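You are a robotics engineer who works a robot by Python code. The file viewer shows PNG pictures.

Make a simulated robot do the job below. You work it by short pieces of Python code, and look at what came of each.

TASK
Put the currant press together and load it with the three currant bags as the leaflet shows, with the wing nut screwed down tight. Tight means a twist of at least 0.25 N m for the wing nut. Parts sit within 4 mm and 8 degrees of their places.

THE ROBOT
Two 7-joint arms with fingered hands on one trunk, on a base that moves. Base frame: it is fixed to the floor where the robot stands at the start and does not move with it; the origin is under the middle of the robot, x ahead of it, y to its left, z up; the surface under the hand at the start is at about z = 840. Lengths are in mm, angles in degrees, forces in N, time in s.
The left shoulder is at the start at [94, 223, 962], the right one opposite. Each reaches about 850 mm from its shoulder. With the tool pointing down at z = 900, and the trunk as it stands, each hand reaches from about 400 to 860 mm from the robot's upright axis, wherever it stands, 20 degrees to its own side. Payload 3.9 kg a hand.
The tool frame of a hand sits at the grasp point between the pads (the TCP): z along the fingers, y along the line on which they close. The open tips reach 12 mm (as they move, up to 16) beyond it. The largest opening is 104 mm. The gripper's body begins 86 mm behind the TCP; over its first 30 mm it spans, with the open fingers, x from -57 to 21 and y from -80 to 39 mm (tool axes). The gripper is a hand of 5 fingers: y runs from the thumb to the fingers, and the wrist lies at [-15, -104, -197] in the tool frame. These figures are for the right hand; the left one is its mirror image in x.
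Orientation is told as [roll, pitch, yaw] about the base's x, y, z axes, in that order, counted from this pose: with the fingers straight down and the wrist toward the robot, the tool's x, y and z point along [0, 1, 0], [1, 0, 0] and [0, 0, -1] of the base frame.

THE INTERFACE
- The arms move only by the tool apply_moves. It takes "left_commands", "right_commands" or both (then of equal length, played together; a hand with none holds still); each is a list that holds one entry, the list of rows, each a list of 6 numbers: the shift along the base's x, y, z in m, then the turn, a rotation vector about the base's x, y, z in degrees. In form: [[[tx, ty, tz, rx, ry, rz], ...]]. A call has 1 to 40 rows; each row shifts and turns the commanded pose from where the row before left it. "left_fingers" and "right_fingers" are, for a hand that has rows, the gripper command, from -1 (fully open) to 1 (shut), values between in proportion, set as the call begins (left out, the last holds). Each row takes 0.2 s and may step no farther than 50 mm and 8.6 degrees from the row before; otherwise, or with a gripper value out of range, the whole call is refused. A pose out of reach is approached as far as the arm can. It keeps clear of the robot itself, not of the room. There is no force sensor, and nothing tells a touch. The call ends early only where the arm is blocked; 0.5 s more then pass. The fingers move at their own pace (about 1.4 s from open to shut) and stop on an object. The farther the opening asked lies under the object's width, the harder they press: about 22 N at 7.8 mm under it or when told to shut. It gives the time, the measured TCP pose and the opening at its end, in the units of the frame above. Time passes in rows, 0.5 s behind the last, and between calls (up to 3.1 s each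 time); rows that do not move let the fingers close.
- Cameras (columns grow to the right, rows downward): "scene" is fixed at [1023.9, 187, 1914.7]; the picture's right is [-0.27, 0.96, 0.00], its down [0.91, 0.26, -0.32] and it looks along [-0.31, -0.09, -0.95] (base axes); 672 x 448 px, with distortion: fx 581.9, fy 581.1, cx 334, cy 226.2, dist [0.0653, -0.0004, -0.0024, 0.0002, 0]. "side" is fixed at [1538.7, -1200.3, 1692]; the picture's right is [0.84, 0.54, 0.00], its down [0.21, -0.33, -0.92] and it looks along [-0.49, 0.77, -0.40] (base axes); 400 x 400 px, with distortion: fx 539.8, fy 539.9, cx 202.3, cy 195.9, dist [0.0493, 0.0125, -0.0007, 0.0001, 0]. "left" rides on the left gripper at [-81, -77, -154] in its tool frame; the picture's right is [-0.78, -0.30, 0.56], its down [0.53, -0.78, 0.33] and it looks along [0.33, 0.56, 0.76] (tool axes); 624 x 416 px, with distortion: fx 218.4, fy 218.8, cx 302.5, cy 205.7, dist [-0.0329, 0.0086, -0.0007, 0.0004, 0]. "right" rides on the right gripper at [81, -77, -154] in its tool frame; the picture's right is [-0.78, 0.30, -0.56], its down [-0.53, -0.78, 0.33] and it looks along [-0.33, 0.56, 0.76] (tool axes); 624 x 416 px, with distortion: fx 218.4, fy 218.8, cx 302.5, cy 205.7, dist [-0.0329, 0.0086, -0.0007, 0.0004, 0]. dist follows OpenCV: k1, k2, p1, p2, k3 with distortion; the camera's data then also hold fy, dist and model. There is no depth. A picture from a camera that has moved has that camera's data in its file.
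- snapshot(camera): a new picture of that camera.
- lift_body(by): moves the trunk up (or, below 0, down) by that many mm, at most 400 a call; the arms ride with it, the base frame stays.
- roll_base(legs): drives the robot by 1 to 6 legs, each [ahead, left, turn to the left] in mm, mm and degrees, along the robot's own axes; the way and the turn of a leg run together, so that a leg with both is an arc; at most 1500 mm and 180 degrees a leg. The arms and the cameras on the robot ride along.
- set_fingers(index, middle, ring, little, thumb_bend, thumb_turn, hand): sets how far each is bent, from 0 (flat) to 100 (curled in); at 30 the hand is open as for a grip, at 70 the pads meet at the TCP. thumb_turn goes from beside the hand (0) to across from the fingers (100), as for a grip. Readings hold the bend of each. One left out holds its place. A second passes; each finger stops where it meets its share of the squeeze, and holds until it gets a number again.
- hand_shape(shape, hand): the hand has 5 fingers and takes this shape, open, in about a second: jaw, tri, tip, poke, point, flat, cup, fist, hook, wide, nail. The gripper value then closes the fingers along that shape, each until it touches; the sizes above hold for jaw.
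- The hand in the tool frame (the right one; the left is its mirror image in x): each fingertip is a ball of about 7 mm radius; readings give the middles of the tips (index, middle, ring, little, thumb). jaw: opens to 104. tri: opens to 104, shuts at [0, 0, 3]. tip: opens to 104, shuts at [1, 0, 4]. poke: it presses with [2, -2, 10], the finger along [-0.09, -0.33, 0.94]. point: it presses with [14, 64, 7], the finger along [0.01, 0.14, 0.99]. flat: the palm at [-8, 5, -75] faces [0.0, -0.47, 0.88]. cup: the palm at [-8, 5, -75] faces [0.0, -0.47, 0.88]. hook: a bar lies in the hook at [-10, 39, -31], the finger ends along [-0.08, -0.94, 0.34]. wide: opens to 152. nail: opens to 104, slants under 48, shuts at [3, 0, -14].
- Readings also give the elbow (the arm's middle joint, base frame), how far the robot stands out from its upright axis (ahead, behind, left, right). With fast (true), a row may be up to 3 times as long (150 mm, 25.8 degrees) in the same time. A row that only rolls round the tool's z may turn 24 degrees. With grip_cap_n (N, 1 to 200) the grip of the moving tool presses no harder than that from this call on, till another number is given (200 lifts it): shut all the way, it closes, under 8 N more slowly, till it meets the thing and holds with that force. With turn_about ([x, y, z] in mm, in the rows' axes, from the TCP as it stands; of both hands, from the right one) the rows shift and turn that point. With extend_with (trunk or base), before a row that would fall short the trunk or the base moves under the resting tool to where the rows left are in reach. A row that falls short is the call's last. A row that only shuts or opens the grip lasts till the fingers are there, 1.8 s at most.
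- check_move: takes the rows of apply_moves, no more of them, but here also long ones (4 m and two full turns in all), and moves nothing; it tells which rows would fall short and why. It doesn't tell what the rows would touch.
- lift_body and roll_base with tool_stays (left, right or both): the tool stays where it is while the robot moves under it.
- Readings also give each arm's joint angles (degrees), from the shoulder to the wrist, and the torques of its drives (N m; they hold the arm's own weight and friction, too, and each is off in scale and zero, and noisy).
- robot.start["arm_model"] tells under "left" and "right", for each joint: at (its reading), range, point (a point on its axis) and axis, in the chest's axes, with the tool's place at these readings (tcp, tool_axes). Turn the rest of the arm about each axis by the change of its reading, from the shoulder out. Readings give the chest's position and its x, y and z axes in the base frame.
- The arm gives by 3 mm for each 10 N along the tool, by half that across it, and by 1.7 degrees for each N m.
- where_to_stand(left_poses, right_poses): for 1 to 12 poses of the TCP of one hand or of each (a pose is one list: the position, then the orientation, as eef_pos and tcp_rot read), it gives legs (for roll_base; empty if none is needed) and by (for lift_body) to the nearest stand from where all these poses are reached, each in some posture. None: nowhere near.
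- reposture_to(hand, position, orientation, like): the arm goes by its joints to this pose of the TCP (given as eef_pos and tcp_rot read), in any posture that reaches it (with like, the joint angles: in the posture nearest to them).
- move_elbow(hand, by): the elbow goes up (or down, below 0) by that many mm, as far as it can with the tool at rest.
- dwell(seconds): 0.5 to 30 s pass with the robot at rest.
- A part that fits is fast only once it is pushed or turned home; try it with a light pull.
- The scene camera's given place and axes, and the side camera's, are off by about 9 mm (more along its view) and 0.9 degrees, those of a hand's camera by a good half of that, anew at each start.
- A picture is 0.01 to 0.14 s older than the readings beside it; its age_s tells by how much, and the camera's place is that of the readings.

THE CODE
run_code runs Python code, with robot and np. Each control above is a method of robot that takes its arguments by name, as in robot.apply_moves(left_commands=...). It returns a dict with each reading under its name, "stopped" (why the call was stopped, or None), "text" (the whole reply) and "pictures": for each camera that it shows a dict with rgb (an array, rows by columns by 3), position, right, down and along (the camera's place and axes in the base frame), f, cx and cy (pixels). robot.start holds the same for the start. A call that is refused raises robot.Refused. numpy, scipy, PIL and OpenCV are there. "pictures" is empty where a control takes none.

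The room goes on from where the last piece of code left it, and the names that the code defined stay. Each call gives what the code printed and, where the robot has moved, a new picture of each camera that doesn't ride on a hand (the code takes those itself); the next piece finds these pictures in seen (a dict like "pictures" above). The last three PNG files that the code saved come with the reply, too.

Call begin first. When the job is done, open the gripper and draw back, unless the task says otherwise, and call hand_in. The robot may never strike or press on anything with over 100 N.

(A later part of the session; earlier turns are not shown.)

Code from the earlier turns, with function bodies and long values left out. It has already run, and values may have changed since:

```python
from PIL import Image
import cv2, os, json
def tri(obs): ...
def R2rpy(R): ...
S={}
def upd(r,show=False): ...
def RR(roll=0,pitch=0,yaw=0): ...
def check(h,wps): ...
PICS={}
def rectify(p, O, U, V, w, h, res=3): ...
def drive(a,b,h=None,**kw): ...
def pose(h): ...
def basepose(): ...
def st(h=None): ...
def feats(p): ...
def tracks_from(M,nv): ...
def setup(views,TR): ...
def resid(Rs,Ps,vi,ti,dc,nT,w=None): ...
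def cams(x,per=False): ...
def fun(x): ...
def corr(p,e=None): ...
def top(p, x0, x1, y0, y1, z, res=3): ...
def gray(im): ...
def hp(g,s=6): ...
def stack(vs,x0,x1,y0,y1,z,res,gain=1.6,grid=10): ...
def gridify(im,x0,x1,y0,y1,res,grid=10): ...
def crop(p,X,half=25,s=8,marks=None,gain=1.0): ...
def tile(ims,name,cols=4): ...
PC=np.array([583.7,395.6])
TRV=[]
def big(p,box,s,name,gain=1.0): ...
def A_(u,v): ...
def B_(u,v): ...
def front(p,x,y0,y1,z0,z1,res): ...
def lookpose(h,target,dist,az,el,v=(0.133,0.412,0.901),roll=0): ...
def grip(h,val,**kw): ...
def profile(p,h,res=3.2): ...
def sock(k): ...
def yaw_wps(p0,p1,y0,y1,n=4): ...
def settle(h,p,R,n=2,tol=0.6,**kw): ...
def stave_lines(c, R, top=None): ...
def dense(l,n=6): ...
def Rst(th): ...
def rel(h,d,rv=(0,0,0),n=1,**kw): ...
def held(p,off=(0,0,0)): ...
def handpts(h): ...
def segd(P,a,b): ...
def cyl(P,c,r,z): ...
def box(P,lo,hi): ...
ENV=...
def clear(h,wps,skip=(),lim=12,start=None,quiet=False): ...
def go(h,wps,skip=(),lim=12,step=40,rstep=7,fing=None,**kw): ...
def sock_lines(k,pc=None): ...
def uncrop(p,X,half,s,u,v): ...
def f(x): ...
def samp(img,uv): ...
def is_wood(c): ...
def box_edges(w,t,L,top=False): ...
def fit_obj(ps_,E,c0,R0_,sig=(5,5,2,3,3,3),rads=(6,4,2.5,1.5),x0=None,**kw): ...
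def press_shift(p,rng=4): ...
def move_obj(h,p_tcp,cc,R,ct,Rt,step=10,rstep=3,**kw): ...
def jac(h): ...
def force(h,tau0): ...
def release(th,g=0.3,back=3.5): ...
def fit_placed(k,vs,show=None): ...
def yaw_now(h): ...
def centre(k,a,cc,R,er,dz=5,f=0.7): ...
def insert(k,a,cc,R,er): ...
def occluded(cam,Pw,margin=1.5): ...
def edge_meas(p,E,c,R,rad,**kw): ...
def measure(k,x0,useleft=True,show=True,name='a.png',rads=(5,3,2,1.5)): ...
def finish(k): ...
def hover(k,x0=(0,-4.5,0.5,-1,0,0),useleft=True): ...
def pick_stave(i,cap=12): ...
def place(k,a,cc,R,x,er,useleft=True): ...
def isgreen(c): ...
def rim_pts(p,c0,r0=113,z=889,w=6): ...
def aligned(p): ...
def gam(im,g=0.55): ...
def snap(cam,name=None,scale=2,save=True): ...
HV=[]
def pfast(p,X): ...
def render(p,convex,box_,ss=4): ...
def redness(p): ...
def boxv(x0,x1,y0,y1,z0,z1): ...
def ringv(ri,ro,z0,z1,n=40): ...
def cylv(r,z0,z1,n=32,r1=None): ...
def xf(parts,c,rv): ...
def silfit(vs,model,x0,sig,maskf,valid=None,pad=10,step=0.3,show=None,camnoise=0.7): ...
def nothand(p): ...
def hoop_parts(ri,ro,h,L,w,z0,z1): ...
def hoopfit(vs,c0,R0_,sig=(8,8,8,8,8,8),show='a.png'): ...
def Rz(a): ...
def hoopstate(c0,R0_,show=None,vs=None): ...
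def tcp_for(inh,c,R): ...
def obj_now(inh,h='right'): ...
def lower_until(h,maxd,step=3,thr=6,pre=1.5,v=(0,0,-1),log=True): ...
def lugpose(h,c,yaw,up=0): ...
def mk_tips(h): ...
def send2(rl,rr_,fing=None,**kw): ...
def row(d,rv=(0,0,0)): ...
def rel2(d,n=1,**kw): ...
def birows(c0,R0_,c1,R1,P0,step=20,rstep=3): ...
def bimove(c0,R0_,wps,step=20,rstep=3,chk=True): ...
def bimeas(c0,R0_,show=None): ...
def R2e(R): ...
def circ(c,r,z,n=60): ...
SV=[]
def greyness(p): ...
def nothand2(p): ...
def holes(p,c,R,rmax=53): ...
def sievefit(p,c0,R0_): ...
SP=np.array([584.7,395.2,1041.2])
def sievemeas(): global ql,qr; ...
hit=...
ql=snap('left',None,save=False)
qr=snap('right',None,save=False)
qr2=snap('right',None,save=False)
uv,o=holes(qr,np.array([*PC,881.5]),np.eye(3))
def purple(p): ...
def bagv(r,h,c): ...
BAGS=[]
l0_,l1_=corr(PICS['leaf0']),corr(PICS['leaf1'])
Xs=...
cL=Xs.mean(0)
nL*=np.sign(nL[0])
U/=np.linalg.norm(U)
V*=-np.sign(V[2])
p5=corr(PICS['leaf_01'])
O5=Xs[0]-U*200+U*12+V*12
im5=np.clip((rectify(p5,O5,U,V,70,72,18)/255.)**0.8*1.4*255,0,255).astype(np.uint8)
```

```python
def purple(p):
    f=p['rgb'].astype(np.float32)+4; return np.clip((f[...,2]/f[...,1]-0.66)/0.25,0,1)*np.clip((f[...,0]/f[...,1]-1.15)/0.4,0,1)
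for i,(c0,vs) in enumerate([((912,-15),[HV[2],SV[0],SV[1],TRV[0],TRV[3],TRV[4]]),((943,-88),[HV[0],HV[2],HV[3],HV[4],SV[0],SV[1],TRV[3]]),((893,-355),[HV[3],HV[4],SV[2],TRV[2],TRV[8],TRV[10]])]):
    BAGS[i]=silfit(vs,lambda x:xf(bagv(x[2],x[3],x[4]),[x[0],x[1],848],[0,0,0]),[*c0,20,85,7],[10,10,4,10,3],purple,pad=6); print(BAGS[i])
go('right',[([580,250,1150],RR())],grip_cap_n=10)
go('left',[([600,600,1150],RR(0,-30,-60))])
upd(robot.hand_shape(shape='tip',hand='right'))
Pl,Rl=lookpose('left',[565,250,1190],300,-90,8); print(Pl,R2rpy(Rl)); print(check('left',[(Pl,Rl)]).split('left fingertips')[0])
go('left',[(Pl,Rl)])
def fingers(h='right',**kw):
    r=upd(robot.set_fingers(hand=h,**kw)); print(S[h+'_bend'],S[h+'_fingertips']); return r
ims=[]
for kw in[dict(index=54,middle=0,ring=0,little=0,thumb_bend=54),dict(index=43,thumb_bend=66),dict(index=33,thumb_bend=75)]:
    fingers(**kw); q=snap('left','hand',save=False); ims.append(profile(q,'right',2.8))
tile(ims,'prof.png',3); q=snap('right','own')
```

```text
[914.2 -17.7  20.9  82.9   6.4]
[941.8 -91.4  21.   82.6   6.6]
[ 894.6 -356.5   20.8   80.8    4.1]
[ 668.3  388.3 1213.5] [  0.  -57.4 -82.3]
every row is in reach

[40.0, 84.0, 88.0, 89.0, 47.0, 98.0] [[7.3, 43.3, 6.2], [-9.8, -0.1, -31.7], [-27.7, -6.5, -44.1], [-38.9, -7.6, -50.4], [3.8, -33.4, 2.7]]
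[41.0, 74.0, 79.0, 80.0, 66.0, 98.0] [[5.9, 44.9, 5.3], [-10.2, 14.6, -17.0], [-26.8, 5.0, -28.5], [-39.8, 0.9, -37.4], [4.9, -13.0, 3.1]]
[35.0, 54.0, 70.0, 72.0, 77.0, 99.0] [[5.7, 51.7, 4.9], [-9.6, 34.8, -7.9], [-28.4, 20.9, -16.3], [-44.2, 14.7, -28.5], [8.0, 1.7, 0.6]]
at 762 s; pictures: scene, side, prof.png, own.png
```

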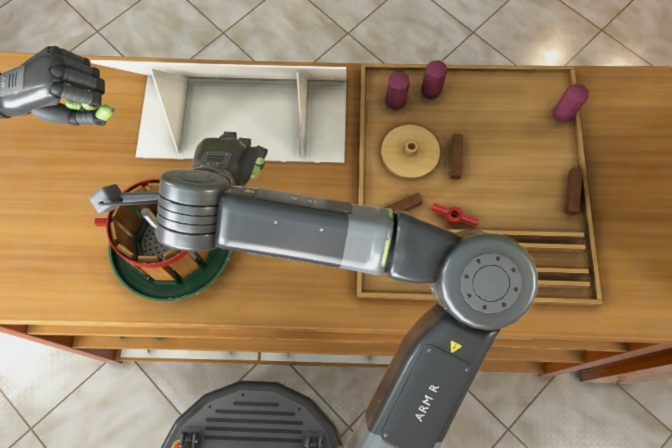

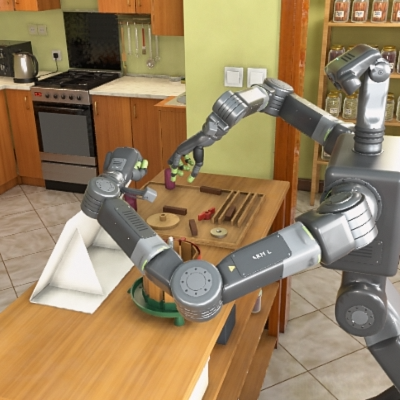

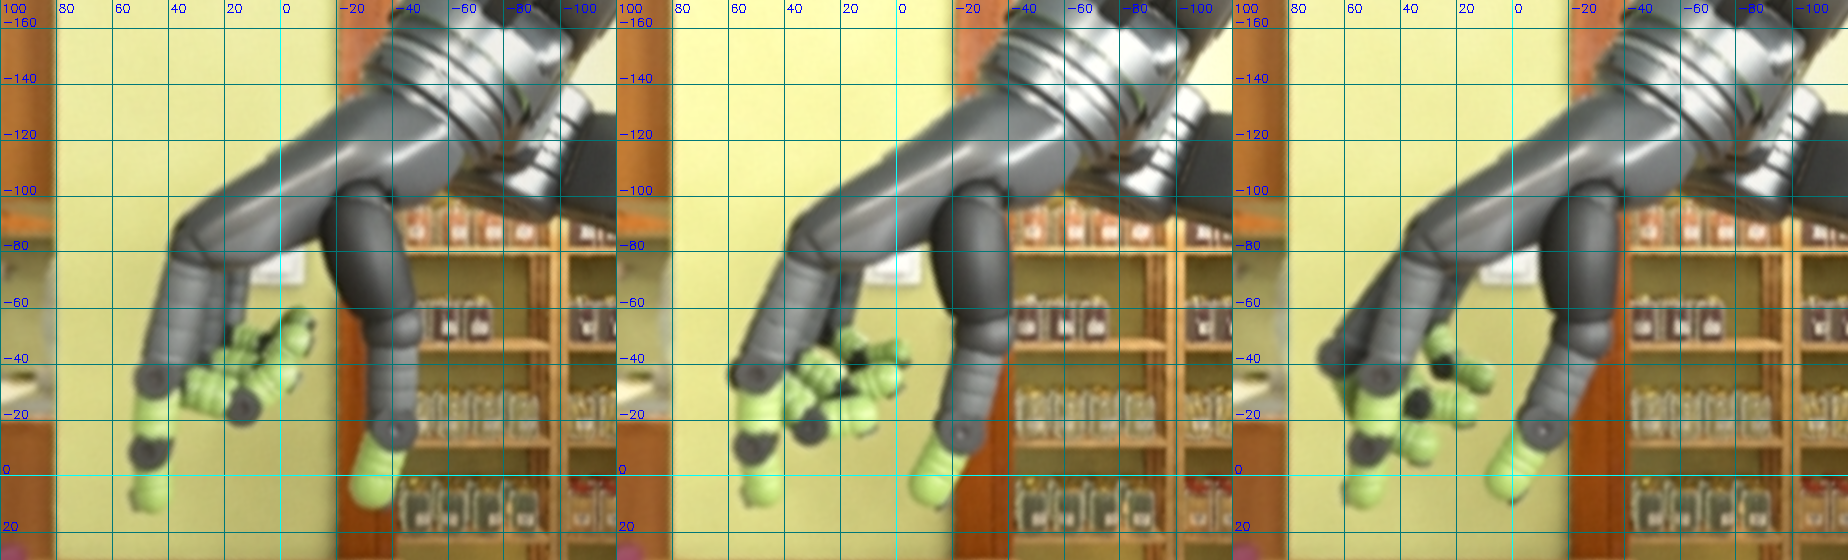

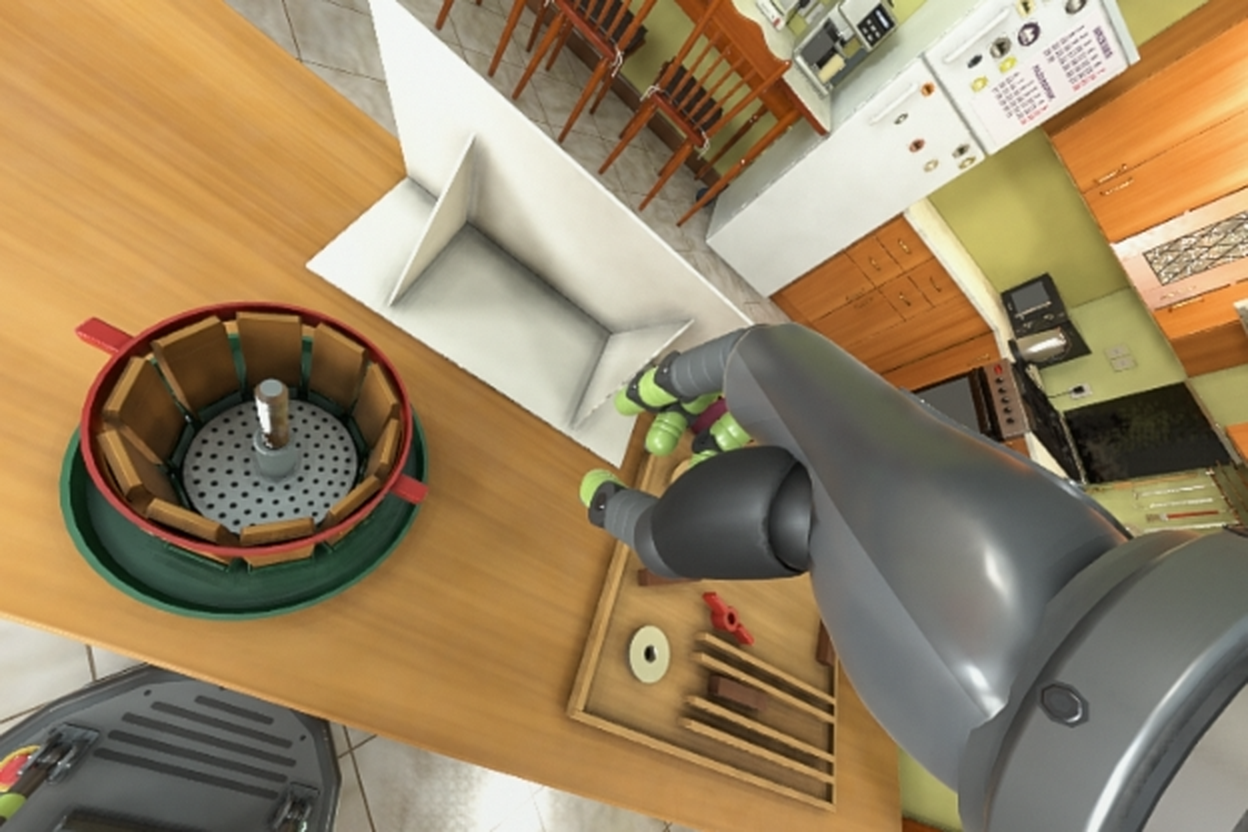

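```python
ims=[]
for kw in[dict(index=41,thumb_bend=66),dict(index=52,thumb_bend=55),dict(index=47,thumb_bend=61)]:
    upd(robot.set_fingers(hand='right',**kw)); upd(robot.dwell(seconds=2.5)); print(S['right_bend'],S['right_fingertips']); q=snap('left','hand',save=False); ims.append(profile(q,'right',2.8))
tile(ims,'prof.png',3)
```

```text
[40.0, 17.0, 25.0, 28.0, 66.0, 97.0] [[6.2, 45.9, 4.8], [-11.2, 82.5, -7.6], [-29.8, 67.2, -11.9], [-49.8, 59.2, -27.0], [6.0, -12.1, 3.2]]
[52.0, 1.0, 5.0, 0.0, 35.0, 100.0] [[5.2, 31.3, 3.5], [-10.5, 104.6, -18.1], [-32.1, 93.0, -20.5], [-52.6, 76.3, -35.6], [4.3, -34.5, 3.0]]
[47.0, 0.0, 0.0, 0.0, 33.0, 99.0] [[6.1, 36.5, 3.7], [-10.7, 105.9, -18.3], [-33.2, 98.2, -23.6], [-52.6, 77.4, -37.2], [3.0, -42.8, 6.5]]
at 774 s; pictures: scene, side, prof.png
```

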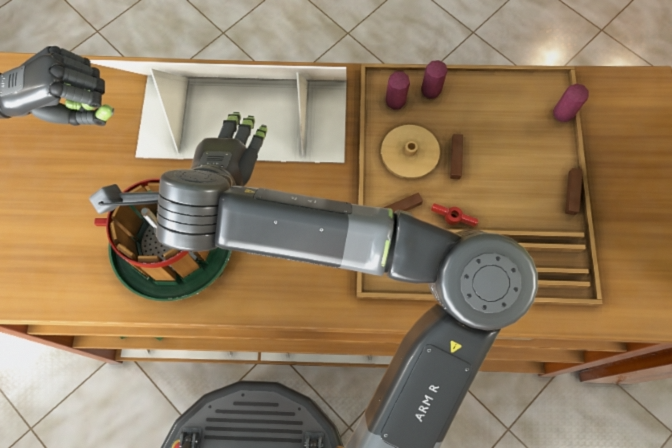

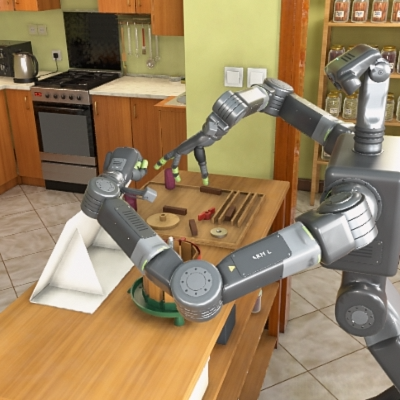

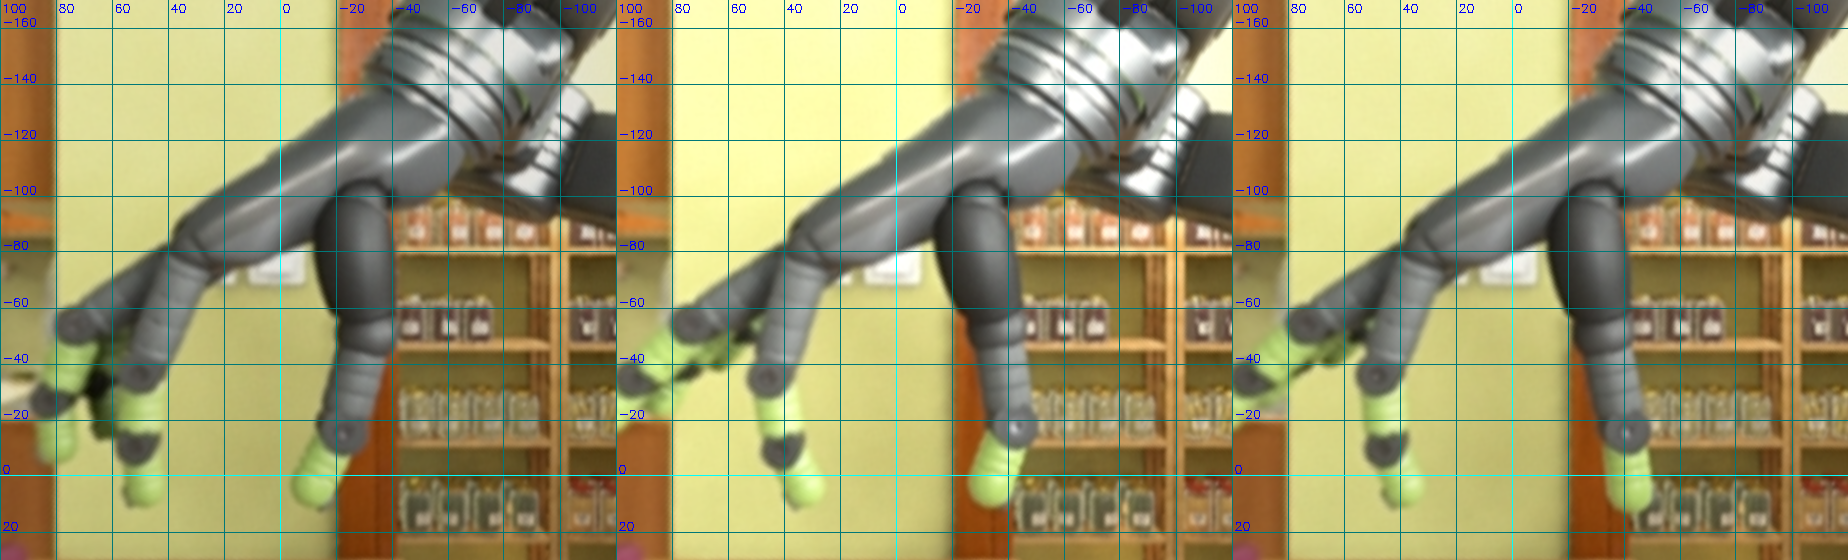

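```python
def fset(t=1.5,h='right',**kw):
    r=upd(robot.set_fingers(hand=h,**kw))
    if t: upd(robot.dwell(seconds=t))
    print(kw,S[h+'_bend'],S[h+'_fingertips'][0],S[h+'_fingertips'][4],S[h+'_opening']); return r
upd(robot.dwell(seconds=2)); print(S['right_bend'],S['right_fingertips'][4])
r=fset(thumb_bend=61); print(r['text'][-900:])
fset(thumb_bend=66); fset(thumb_bend=55); fset(index=41); fset(thumb_bend=62)
```

```text
[47.0, 0.0, 0.0, 0.0, 33.0, 99.0] [3.0, -42.8, 6.5]
{'thumb_bend': 61} [47.0, 0.0, 0.0, 0.0, 33.0, 100.0] [6.1, 36.5, 3.7] [2.2, -43.2, 5.4] 64.0
7, 17.4, -20.1]]
left_joint angles: [67.5, 38.7, -45.2, 78.6, 143.2, -56.4, -64.6]
left_joint torques: [16.58, 2.17, 5.87, 2.36, 0.96, 0.43, -0.03]
left_elbow: [1055.5, -474.3, 1120.2]
right_eef_pos: [760.4, -63.9, 1150.5]
right_tcp_rot: [0.0, 0.1, -165.7]
right_opening: 64.9
right_shape: fingers
right_bend: [47.0, 0.0, 0.0, 0.0, 33.0, 98.0]
right_fingertips: [[6.1, 36.5, 3.7], [-10.7, 105.9, -18.3], [-33.2, 98.2, -23.6], [-52.7, 77.5, -38.0], [2.6, -43.9, 5.1]]
right_joint angles: [111.5, 29.8, -87.5, 112.1, 74.6, -89.9, 81.8]
right_joint torques: [13.73, -0.36, 7.55, -2.66, -0.75, -0.01, -0.04]
right_elbow: [835.8, 279.0, 1315.3]
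trunk travel left (down, up): [-327.0, 64.0]
robot x, y, heading: [1207.3, -8.0, -165.8]
stands out: [592.0, 350.0, 497.0, 428.0]
chest position: [1231.5, -3.0, 1213.7]
chest axes: [[-0.9699, -0.243, -0.018], [0.243, -0.97, -0.0006], [-0.0173, -0.005, 0.9998]]
{'thumb_bend': 66} [47.0, 0.0, 0.0, 0.0, 33.0, 99.0] [6.1, 36.5, 3.7] [3.2, -36.0, 6.9] 57.3
{'thumb_bend': 55} [47.0, 0.0, 0.0, 0.0, 33.0, 100.0] [6.1, 36.5, 3.7] [2.6, -48.9, 3.7] 70.1
{'index': 41} [41.0, 0.0, 0.0, 0.0, 33.0, 98.0] [6.2, 45.3, 4.2] [1.8, -50.6, 3.8] 81.1
{'thumb_bend': 62} [41.0, 0.0, 0.0, 0.0, 33.0, 98.0] [6.2, 45.3, 4.2] [3.2, -40.7, 6.2] 71.1
at 790 s; pictures: scene, side
```

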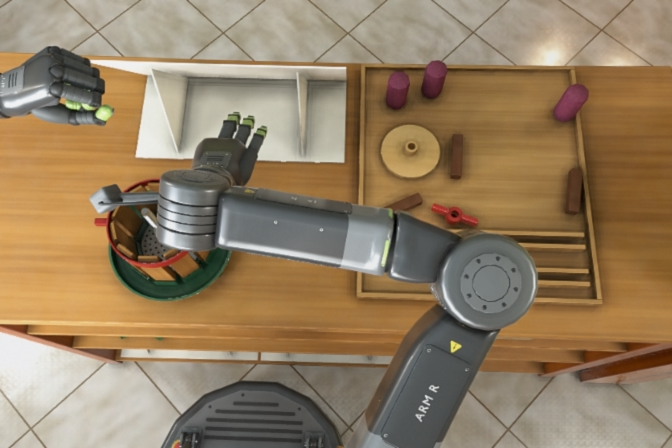

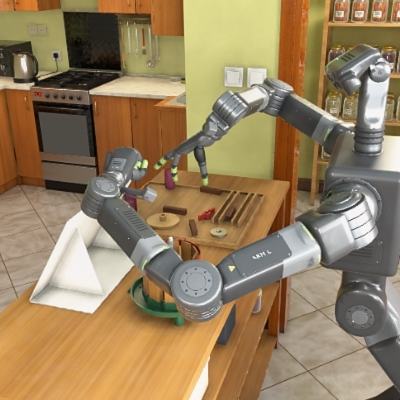

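```python
print(st('right')); print(st('left')); print(basepose())
print(BAGS)
p=snap('scene','c_scene')
p2=snap('left','c_left')
```

```text
right pos [ 578.5  248.5 1150.5] rot [0.  0.1 0.1] open 71.1 q [111.5, 29.8, -87.5, 112.1, 74.6, -89.9, 81.8] elb [ 421.3  -65.4 1315.3]
base [131.6 303.9   0. ] trunk [-327.0, 64.0] t 789.5
None
left pos [ 669.   385.9 1213. ] rot [  0.  -57.3 -82.3] open 0.0 q [67.5, 38.7, -45.2, 78.6, 143.2, -56.4, -64.6] elb [ 393.1  718.7 1120.2]
base [131.6 303.9   0. ] trunk [-327.0, 64.0] t 789.5
None
[131.6 303.9   0. ]
[array([914.2, -17.7,  20.9,  82.9,   6.4]), array([941.8, -91.4,  21. ,  82.6,   6.6]), array([ 894.6, -356.5,   20.8,   80.8,    4.1])]
at 790 s; pictures: c_scene.png, c_left.png
```

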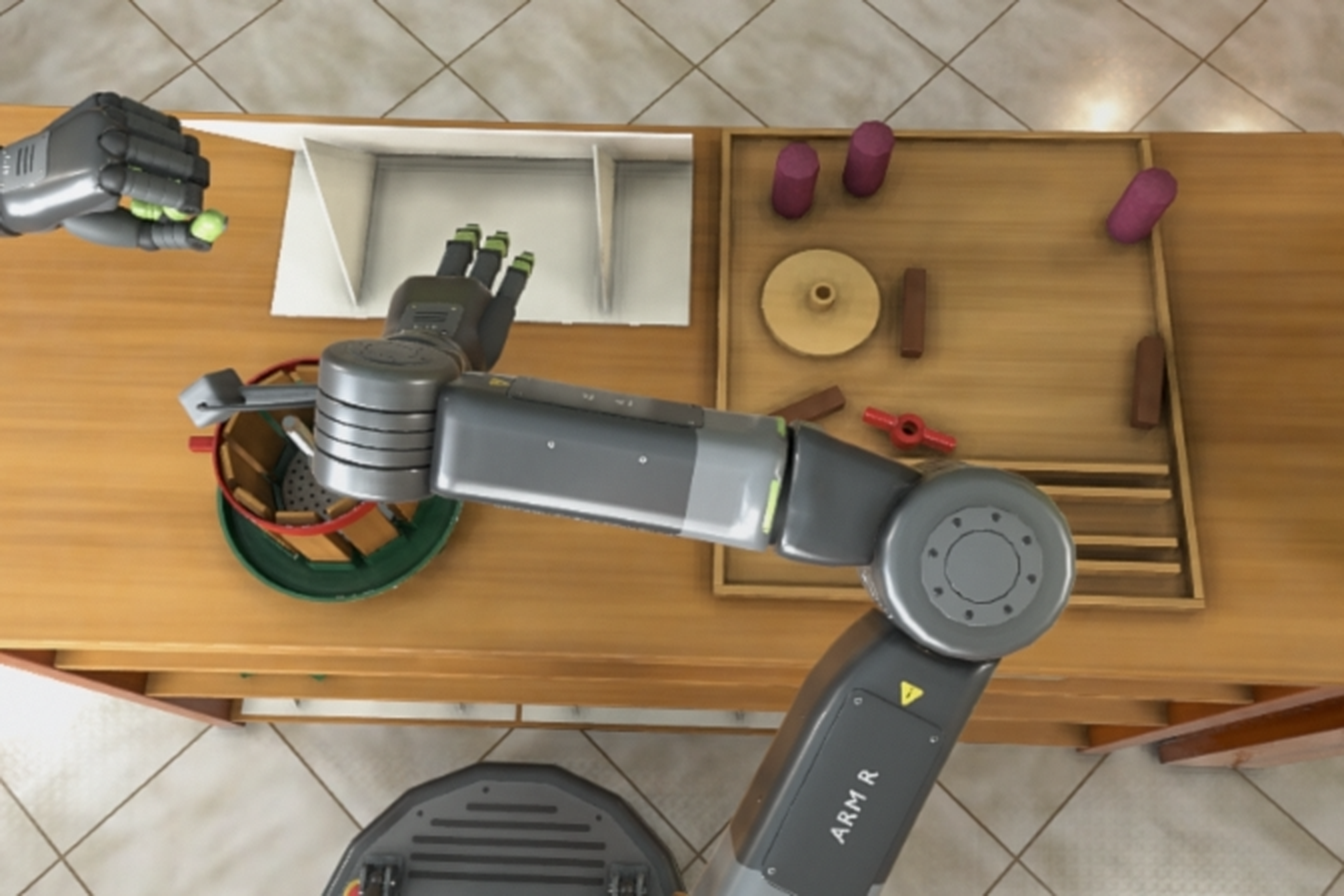

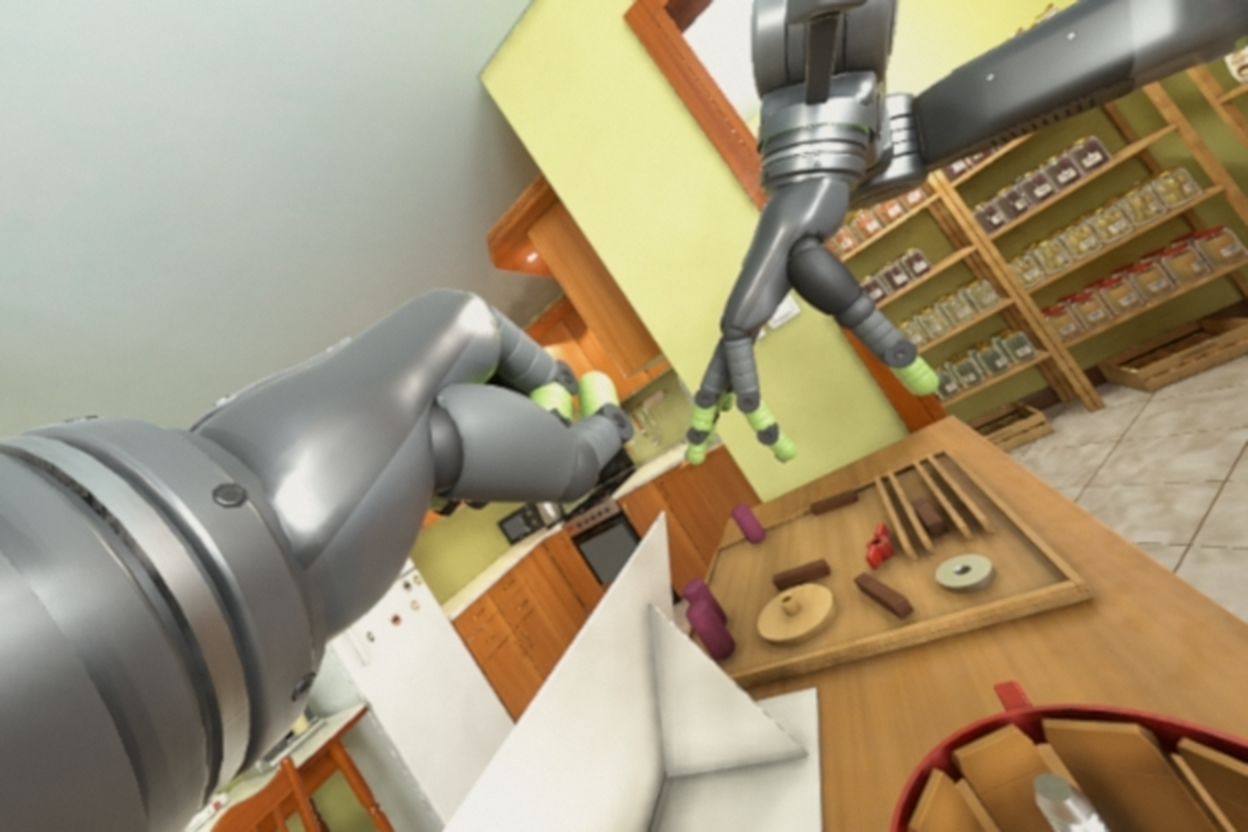

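```python
print(S['right_bend'],S['right_fingertips'])
upd(robot.hand_shape(shape='tip',hand='right')); upd(robot.dwell(seconds=1.0))
print(S['right_bend'],S['right_fingertips'],S['right_opening'])
grip('right',0.22,grip_cap_n=14); upd(robot.dwell(seconds=1.0))
print(S['right_bend'],S['right_fingertips'],S['right_opening'])
pa=snap('left',save=False); ia=profile(pa,'right')
fset(2.5,middle=0,ring=0,little=0)
print(S['right_bend'],S['right_fingertips'],S['right_opening'])
pb=snap('left',save=False); ib=profile(pb,'right')
Image.fromarray(np.hstack([ia,ib])).save('prof.png')
print(pa['position'],pose('right')[0])
```

```text
[41.0, 0.0, 0.0, 0.0, 33.0, 98.0] [[6.2, 45.3, 4.2], [-10.7, 105.9, -18.3], [-33.2, 98.2, -23.6], [-54.3, 76.3, -37.5], [3.2, -40.7, 6.2]]
[30.0, 93.0, 95.0, 96.0, 30.0, 97.0] [[0.1, 57.8, 2.7], [-8.9, -4.3, -46.8], [-24.7, -7.2, -55.4], [-35.6, -8.3, -61.8], [0.0, -60.4, 0.8]] 103.9
[54.0, 93.0, 95.0, 96.0, 55.0, 100.0] [[0.2, 26.7, 3.2], [-8.9, -4.3, -46.8], [-24.7, -7.2, -55.4], [-37.6, -7.5, -61.3], [-0.1, -28.6, 2.8]] 40.6
{'middle': 0, 'ring': 0, 'little': 0} [54.0, 43.0, 47.0, 57.0, 54.0, 100.0] [0.2, 26.7, 3.2] [-0.1, -28.7, 4.1] 40.7
[54.0, 43.0, 47.0, 57.0, 54.0, 100.0] [[0.2, 26.7, 3.2], [-9.9, 45.3, -6.3], [-27.9, 41.2, -11.7], [-42.9, 30.6, -24.5], [-0.1, -28.7, 4.1]] 40.7
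[ 566.8  552.4 1221.1] [ 578.5  248.5 1150.5]
at 798 s; pictures: scene, side, prof.png
```

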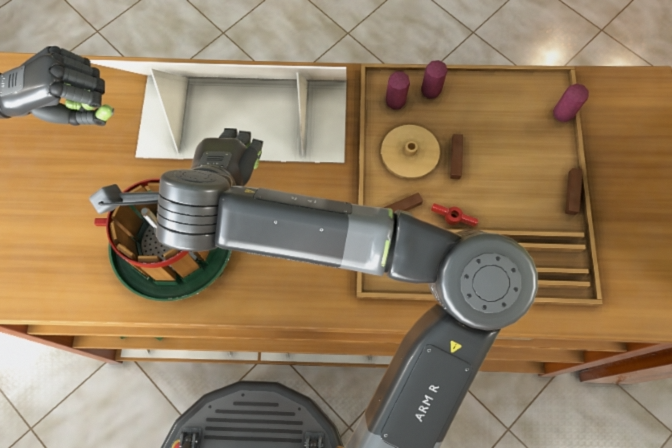

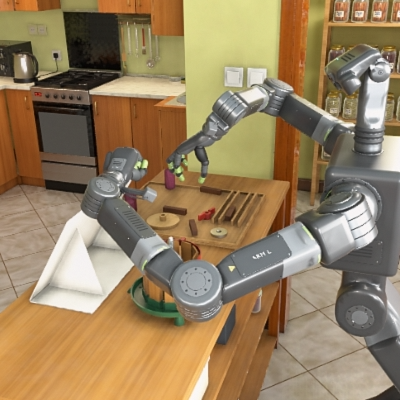

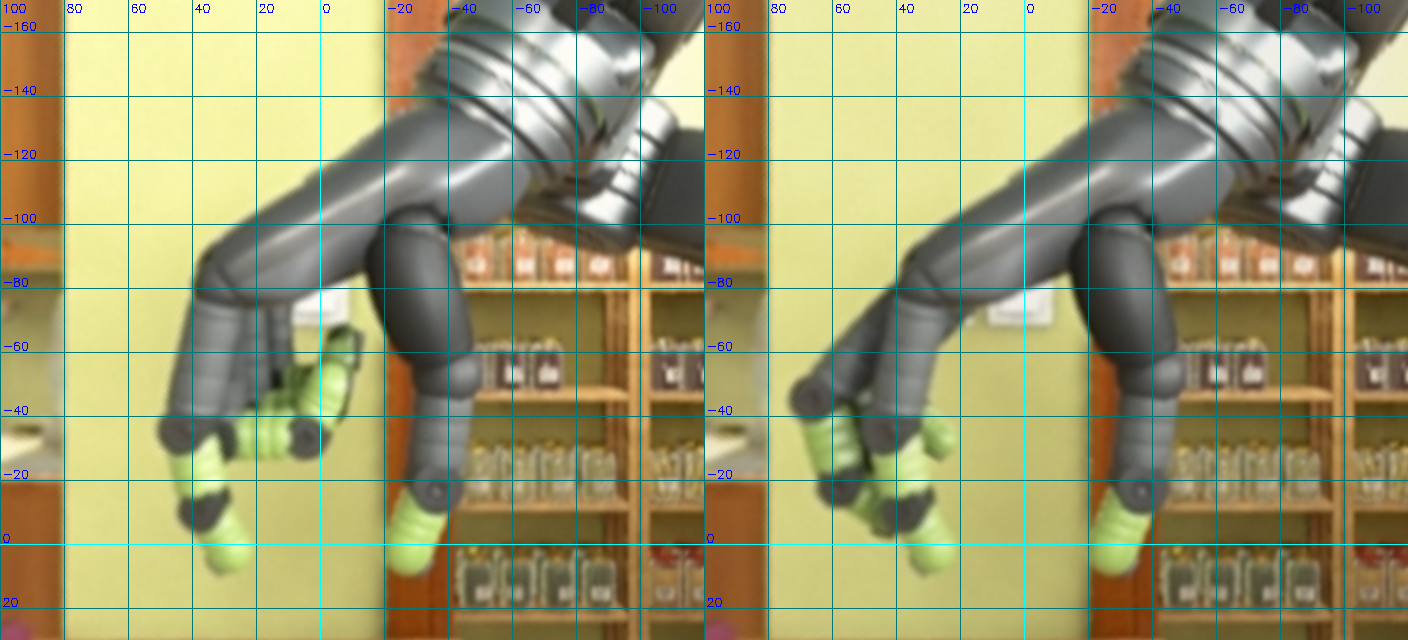

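```python
upd(robot.dwell(seconds=3.0)); print(S['right_bend'],S['right_fingertips'],S['right_opening'])
ia=profile(snap('left',save=False),'right')
fset(1.5,index=58,thumb_bend=58)
ib=profile(snap('left',save=False),'right')
fset(1.5,index=62,thumb_bend=62)
fset(1.5,index=52,thumb_bend=52)
ic=profile(snap('left',save=False),'right')
fset(1.5,index=47,thumb_bend=47)
id_=profile(snap('left',save=False),'right')
Image.fromarray(np.vstack([np.hstack([ia,ib]),np.hstack([ic,id_])])).save('prof.png')
```

```text
[54.0, 16.0, 17.0, 24.0, 58.0, 99.0] [[0.2, 26.7, 3.2], [-10.9, 81.3, -6.6], [-31.2, 79.2, -12.2], [-48.8, 62.2, -27.4], [0.4, -27.9, 2.3]] 40.7
{'index': 58, 'thumb_bend': 58} [57.0, 0.0, 0.0, 1.0, 39.0, 100.0] [6.0, 24.1, 3.5] [-0.1, -28.3, 3.5] 37.1
{'index': 62, 'thumb_bend': 62} [62.0, 0.0, 0.0, 1.0, 37.0, 100.0] [5.6, 18.0, 4.0] [1.4, -22.9, 3.2] 25.5
{'index': 52, 'thumb_bend': 52} [52.0, 0.0, 0.0, 1.0, 33.0, 100.0] [6.8, 30.2, 4.5] [2.2, -52.7, 3.0] 67.9
{'index': 47, 'thumb_bend': 47} [47.0, 0.0, 0.0, 1.0, 33.0, 100.0] [6.5, 36.8, 3.8] [-0.1, -56.8, 1.7] 78.8
at 812 s; pictures: scene, side, prof.png
```

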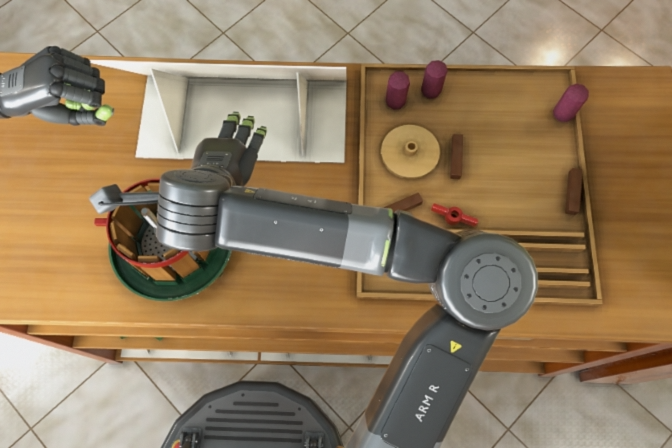

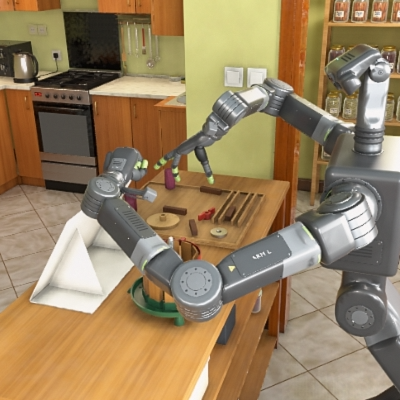

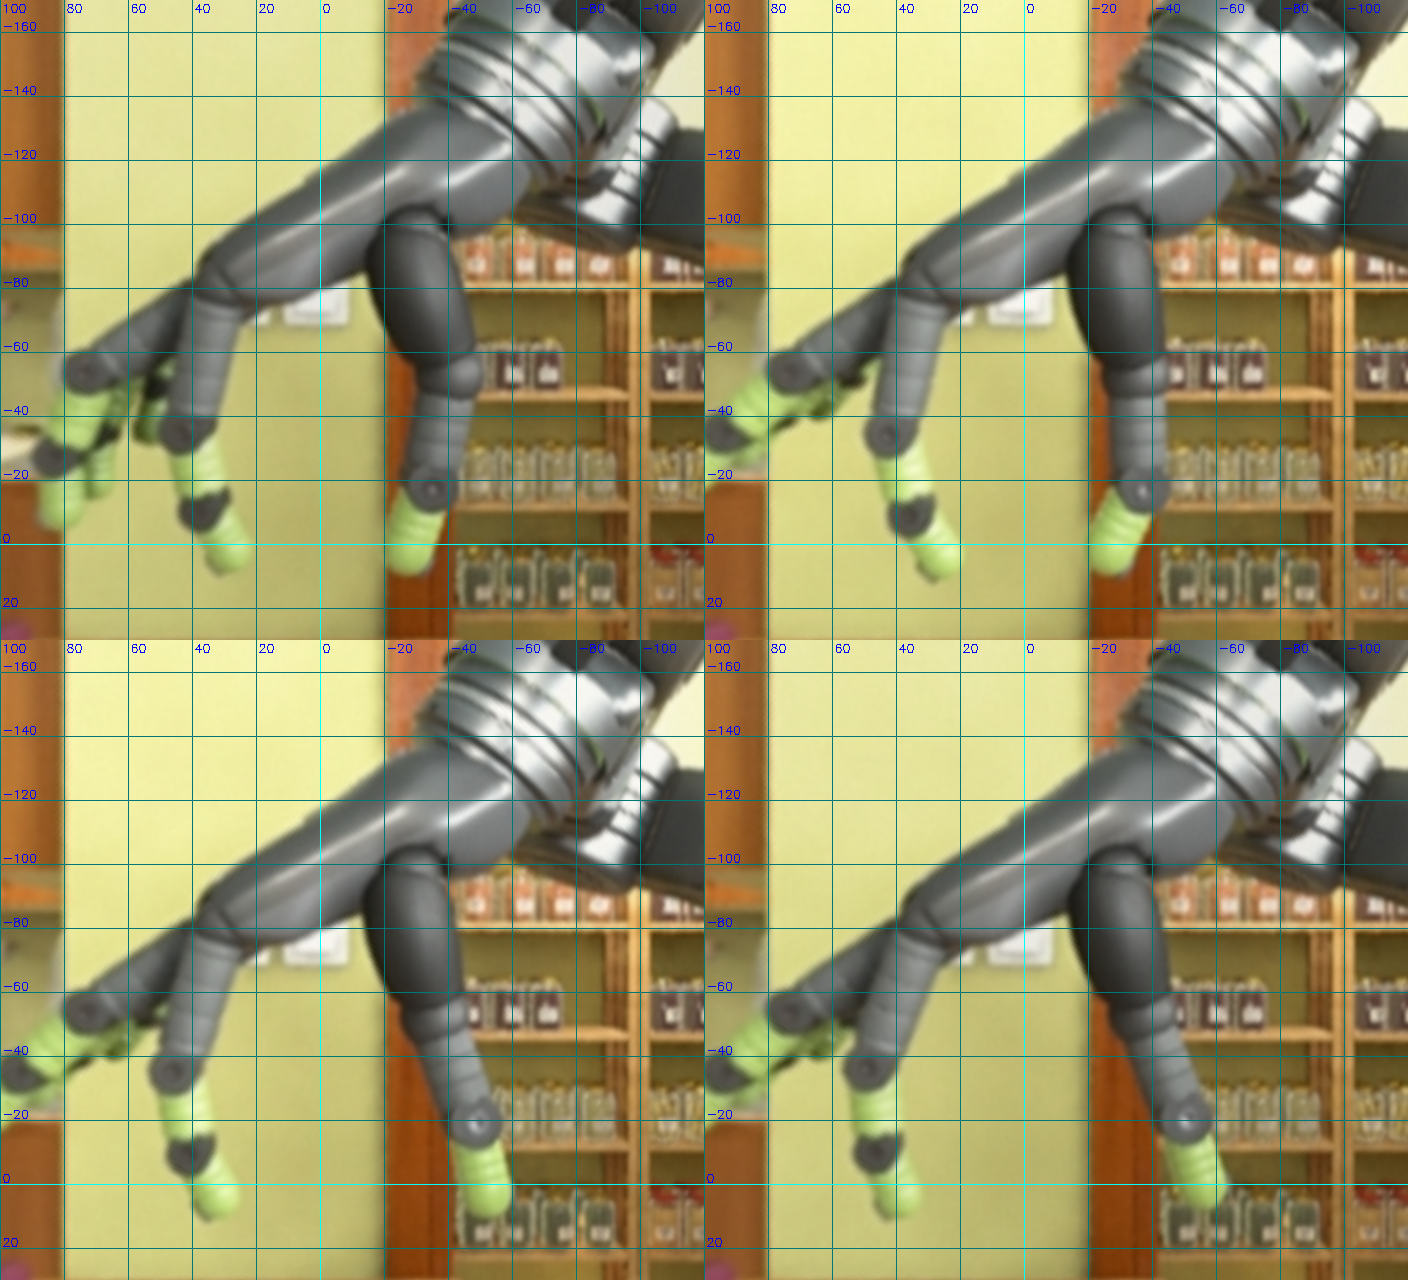

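```python
_handpts0=handpts
FLAT={'right':False,'left':False}
def handpts(h):
    s=_handpts0(h)
    if FLAT[h]:
        e=np.array([(-11,106,-18,9),(-33,98,-24,9),(-54,76,-37,9),(-10,72,-54,10),(-30,68,-56,10),(-48,55,-58,10),(-10,90,-35,9)],float)
        if h=='left': e[:,0]*=-1
        s=np.vstack([s[[0,1,2,3,5]],s[11:],e])
    return s
def slim(h='right',val=-0.1,cap=12):
    upd(robot.hand_shape(shape='tip',hand=h)); upd(robot.dwell(seconds=1.0))
    grip(h,val,grip_cap_n=cap); upd(robot.dwell(seconds=0.5))
    upd(robot.set_fingers(hand=h,middle=0,ring=0,little=0)); 
    for i in range(6):
        upd(robot.dwell(seconds=2.0))
        if max(S[h+'_bend'][1:4])<2: break
    FLAT[h]=True; print(S[h+'_bend'],S[h+'_fingertips'],S[h+'_opening'])
slim()
pL,RL=pose('left'); go('left',[(pL+[-60,200,10],RL)]); st('left')
drive(170,60)
st()
for yaw in (20,40,60):
    print(yaw,check('right',[([860,-30,1100],RR(0,0,yaw)),([914,-18,1000],RR(0,0,yaw)),([914,-18,922],RR(0,0,yaw))]))
    print(clear('right',[([914,-18,922],RR(0,0,yaw))],start=(np.array([914,-18,1100.]),RR(0,0,yaw)),lim=60))
```

```text
[47.0, 0.0, 0.0, 5.0, 34.0, 100.0] [[-0.1, 35.6, 4.8], [-12.5, 106.8, -20.1], [-33.3, 97.3, -24.1], [-53.5, 74.5, -33.8], [0.1, -35.3, 3.1]] 57.2
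left pos [ 607.8  585.3 1223.7] rot [  0.1 -57.2 -82.2] open 0.0 q [54.4, 52.4, -18.6, 74.4, 144.6, -82.5, -61.0] elb [ 318.7  783.3 1106.8]
base [131.6 303.9   0. ] trunk [-327.0, 64.0] t 831.2
base [170.3  62.4  -0.4]
left pos [ 645.8  340.8 1225.2] rot [  0.1 -57.4 -82.5] open 0.0 q [54.5, 52.4, -18.7, 74.3, 144.6, -82.6, -61.0] elb [ 362.3  538.7 1104.2]
right pos [ 616.8    6.3 1151.4] rot [0.  0.1 0.2] open 57.2 q [111.4, 29.7, -87.6, 112.1, 74.6, -89.9, 81.8] elb [ 459.4 -309.2 1317.2]
base [170.3  62.4  -0.4] trunk [-327.0, 64.0] t 833.6
20 right hand would fall short: row 2, 3 (row 2: the arm is stretched; short by 23.0 mm and 0.0 degrees; the last pose is in reach with the trunk moved by -100.0 mm; with extend_with the robot looks for a place from which the rows are in reach)
right fingertips at the last pose, as now bent (base frame): [[340.0, 94.0, 917.0], [275.0, 63.0, 941.0], [271.0, 87.0, 945.0], [279.0, 116.0, 955.0], [399.0, 134.0, 918.0]]
CLOSE right {'leaflet': 26, 'tray': 44}
False
40 right hand would fall short: row 2, 3 (row 2: the arm is stretched; short by 66.0 mm and 0.0 degrees; the last pose is in reach with the trunk moved by -150.0 mm; with extend_with the robot looks for a place from which the rows are in reach)
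right fingertips at the last pose, as now bent (base frame): [[348.0, 85.0, 917.0], [298.0, 34.0, 941.0], [286.0, 55.0, 945.0], [283.0, 85.0, 955.0], [391.0, 143.0, 918.0]]
CLOSE right {'tray': 44}
False
60 right hand would fall short: row 1, 2, 3 (row 1: the arm is stretched; short by 9.0 mm and 2.0 degrees; the last pose is in reach with the trunk moved by -250.0 mm; with extend_with the robot looks for a place from which the rows are in reach)
right fingertips at the last pose, as now bent (base frame): [[360.0, 80.0, 917.0], [330.0, 14.0, 941.0], [311.0, 30.0, 945.0], [298.0, 57.0, 955.0], [379.0, 149.0, 918.0]]
CLOSE right {'leaflet': 48, 'tray': 44}
False
at 834 s; pictures: scene, side
```

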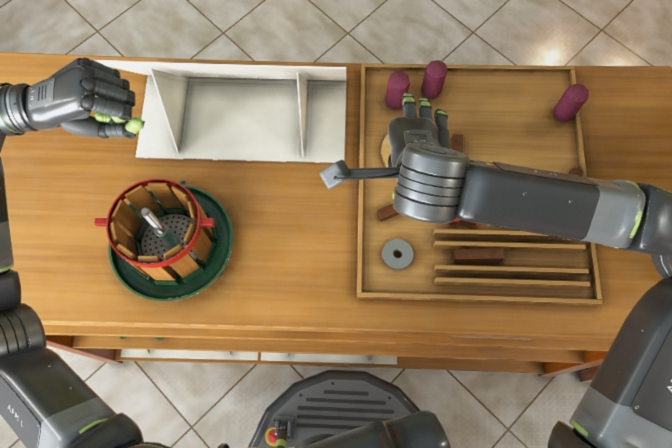

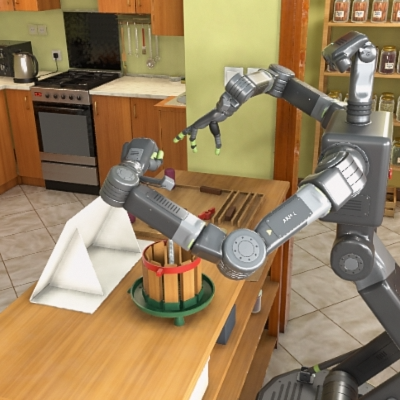

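```python
upd(robot.lift_body(by=-130,tool_stays='both')); st()
for yaw in (20,30,40):
    print(yaw,check('right',[([860,-30,1100],RR(0,0,yaw)),([914,-18,1000],RR(0,0,yaw)),([914,-18,922],RR(0,0,yaw))]).split('\n')[0])
    clear('right',[([914,-18,922],RR(0,0,yaw))],start=(np.array([914,-18,1100.]),RR(0,0,yaw)),lim=60)
for yaw in (0,20):
    print(yaw,check('right',[([860,-30,1100],RR(0,0,yaw)),([942,-91,1000],RR(0,0,yaw)),([942,-91,922],RR(0,0,yaw))]).split('\n')[0])
```

```text
left pos [ 645.4  342.3 1225.9] rot [  0.2 -57.4 -82.6] open 0.0 q [79.1, 53.5, -19.8, 75.0, 143.1, -82.4, -43.4] elb [ 414.9  544.3 1033.5]
right pos [ 615.8    5.6 1152.3] rot [0.  0.  0.2] open 57.2 q [129.4, 26.5, -76.2, 102.1, 87.8, -102.1, 74.5] elb [ 467.  -292.2 1243.2]
base [170.2  62.6  -0.4] trunk [-197.0, 194.0] t 836.2
20 every row is in reach
CLOSE right {'leaflet': 26, 'tray': 44}
30 every row is in reach
CLOSE right {'leaflet': 44, 'tray': 44}
40 right hand would fall short: row 2, 3 (row 2: the arm is stretched; short by 29.0 mm and 0.0 degrees; another posture of the arm reaches the last pose; with extend_with the robot looks for a place from which the rows are in reach)
CLOSE right {'tray': 44}
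0 right hand would fall short: row 2 (row 2: the arm is stretched; short by 3.0 mm and 0.0 degrees; another posture of the arm reaches the last pose; with extend_with the robot looks for a place from which the rows are in reach)
20 right hand would fall short: row 2, 3 (row 2: the arm is stretched; short by 27.0 mm and 0.0 degrees; the last pose is in reach with the trunk moved by -50.0 mm; with extend_with the robot looks for a place from which the rows are in reach)
at 836 s; pictures: scene, side
```

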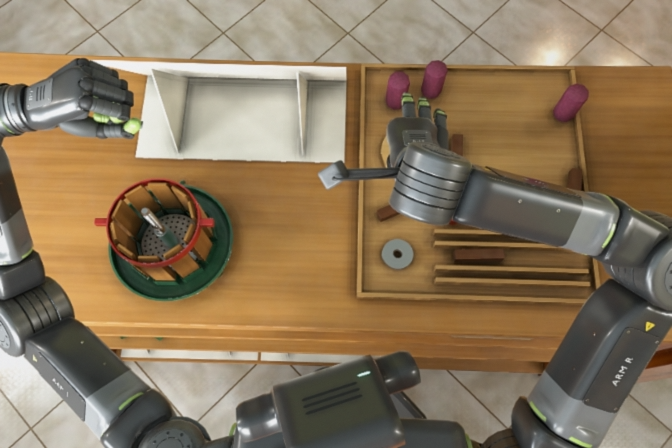

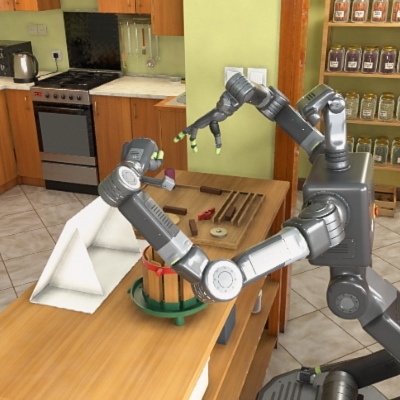

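```python
upd(robot.move_elbow(hand='left',by=80)); st('left')
ENV['bags']=lambda P:np.min([cyl(P,b[:2],22,933) for b in BAGLEFT]+[np.full(len(P),1e3)],axis=0)
BAGLEFT=[b.copy() for b in BAGS]
V1=[]
for P_,yaw in [([830,-110,1010],0),([850,-70,1000],40),([905,-25,990],25)]:
    go('right',[(P_,RR(0,0,yaw))]); V1.append(snap('right',save=False))
big_=[cv2.resize(v['rgb'],None,fx=1.3,fy=1.3) for v in V1]; tile(big_,'v1.png',2)
def fitbag(vs,b,show,z0=848):
    return silfit(vs,lambda x:xf(bagv(x[2],x[3],6.5),[x[0],x[1],z0],[0,0,0]),b[:4],[10,10,2,3],purple,valid=nothand,show=show)
b0=fitbag(V1,BAGS[0],'f0.png'); print(b0)
b1=fitbag(V1[:2],BAGS[1],'f1.png'); print(b1)
```

```text
left pos [ 645.6  340.6 1224.8] rot [  0.  -57.3 -82.3] open 0.0 q [93.5, 64.1, -50.4, 75.0, 162.9, -75.8, -56.1] elb [ 372.4  572.6 1078.3]
base [170.2  62.6  -0.4] trunk [-197.0, 194.0] t 837.7
[914.  -18.7  21.2  84.1]
[942.1 -92.   21.2  82.7]
at 844 s; pictures: scene, side, v1.png, f0.png, f1.png
```

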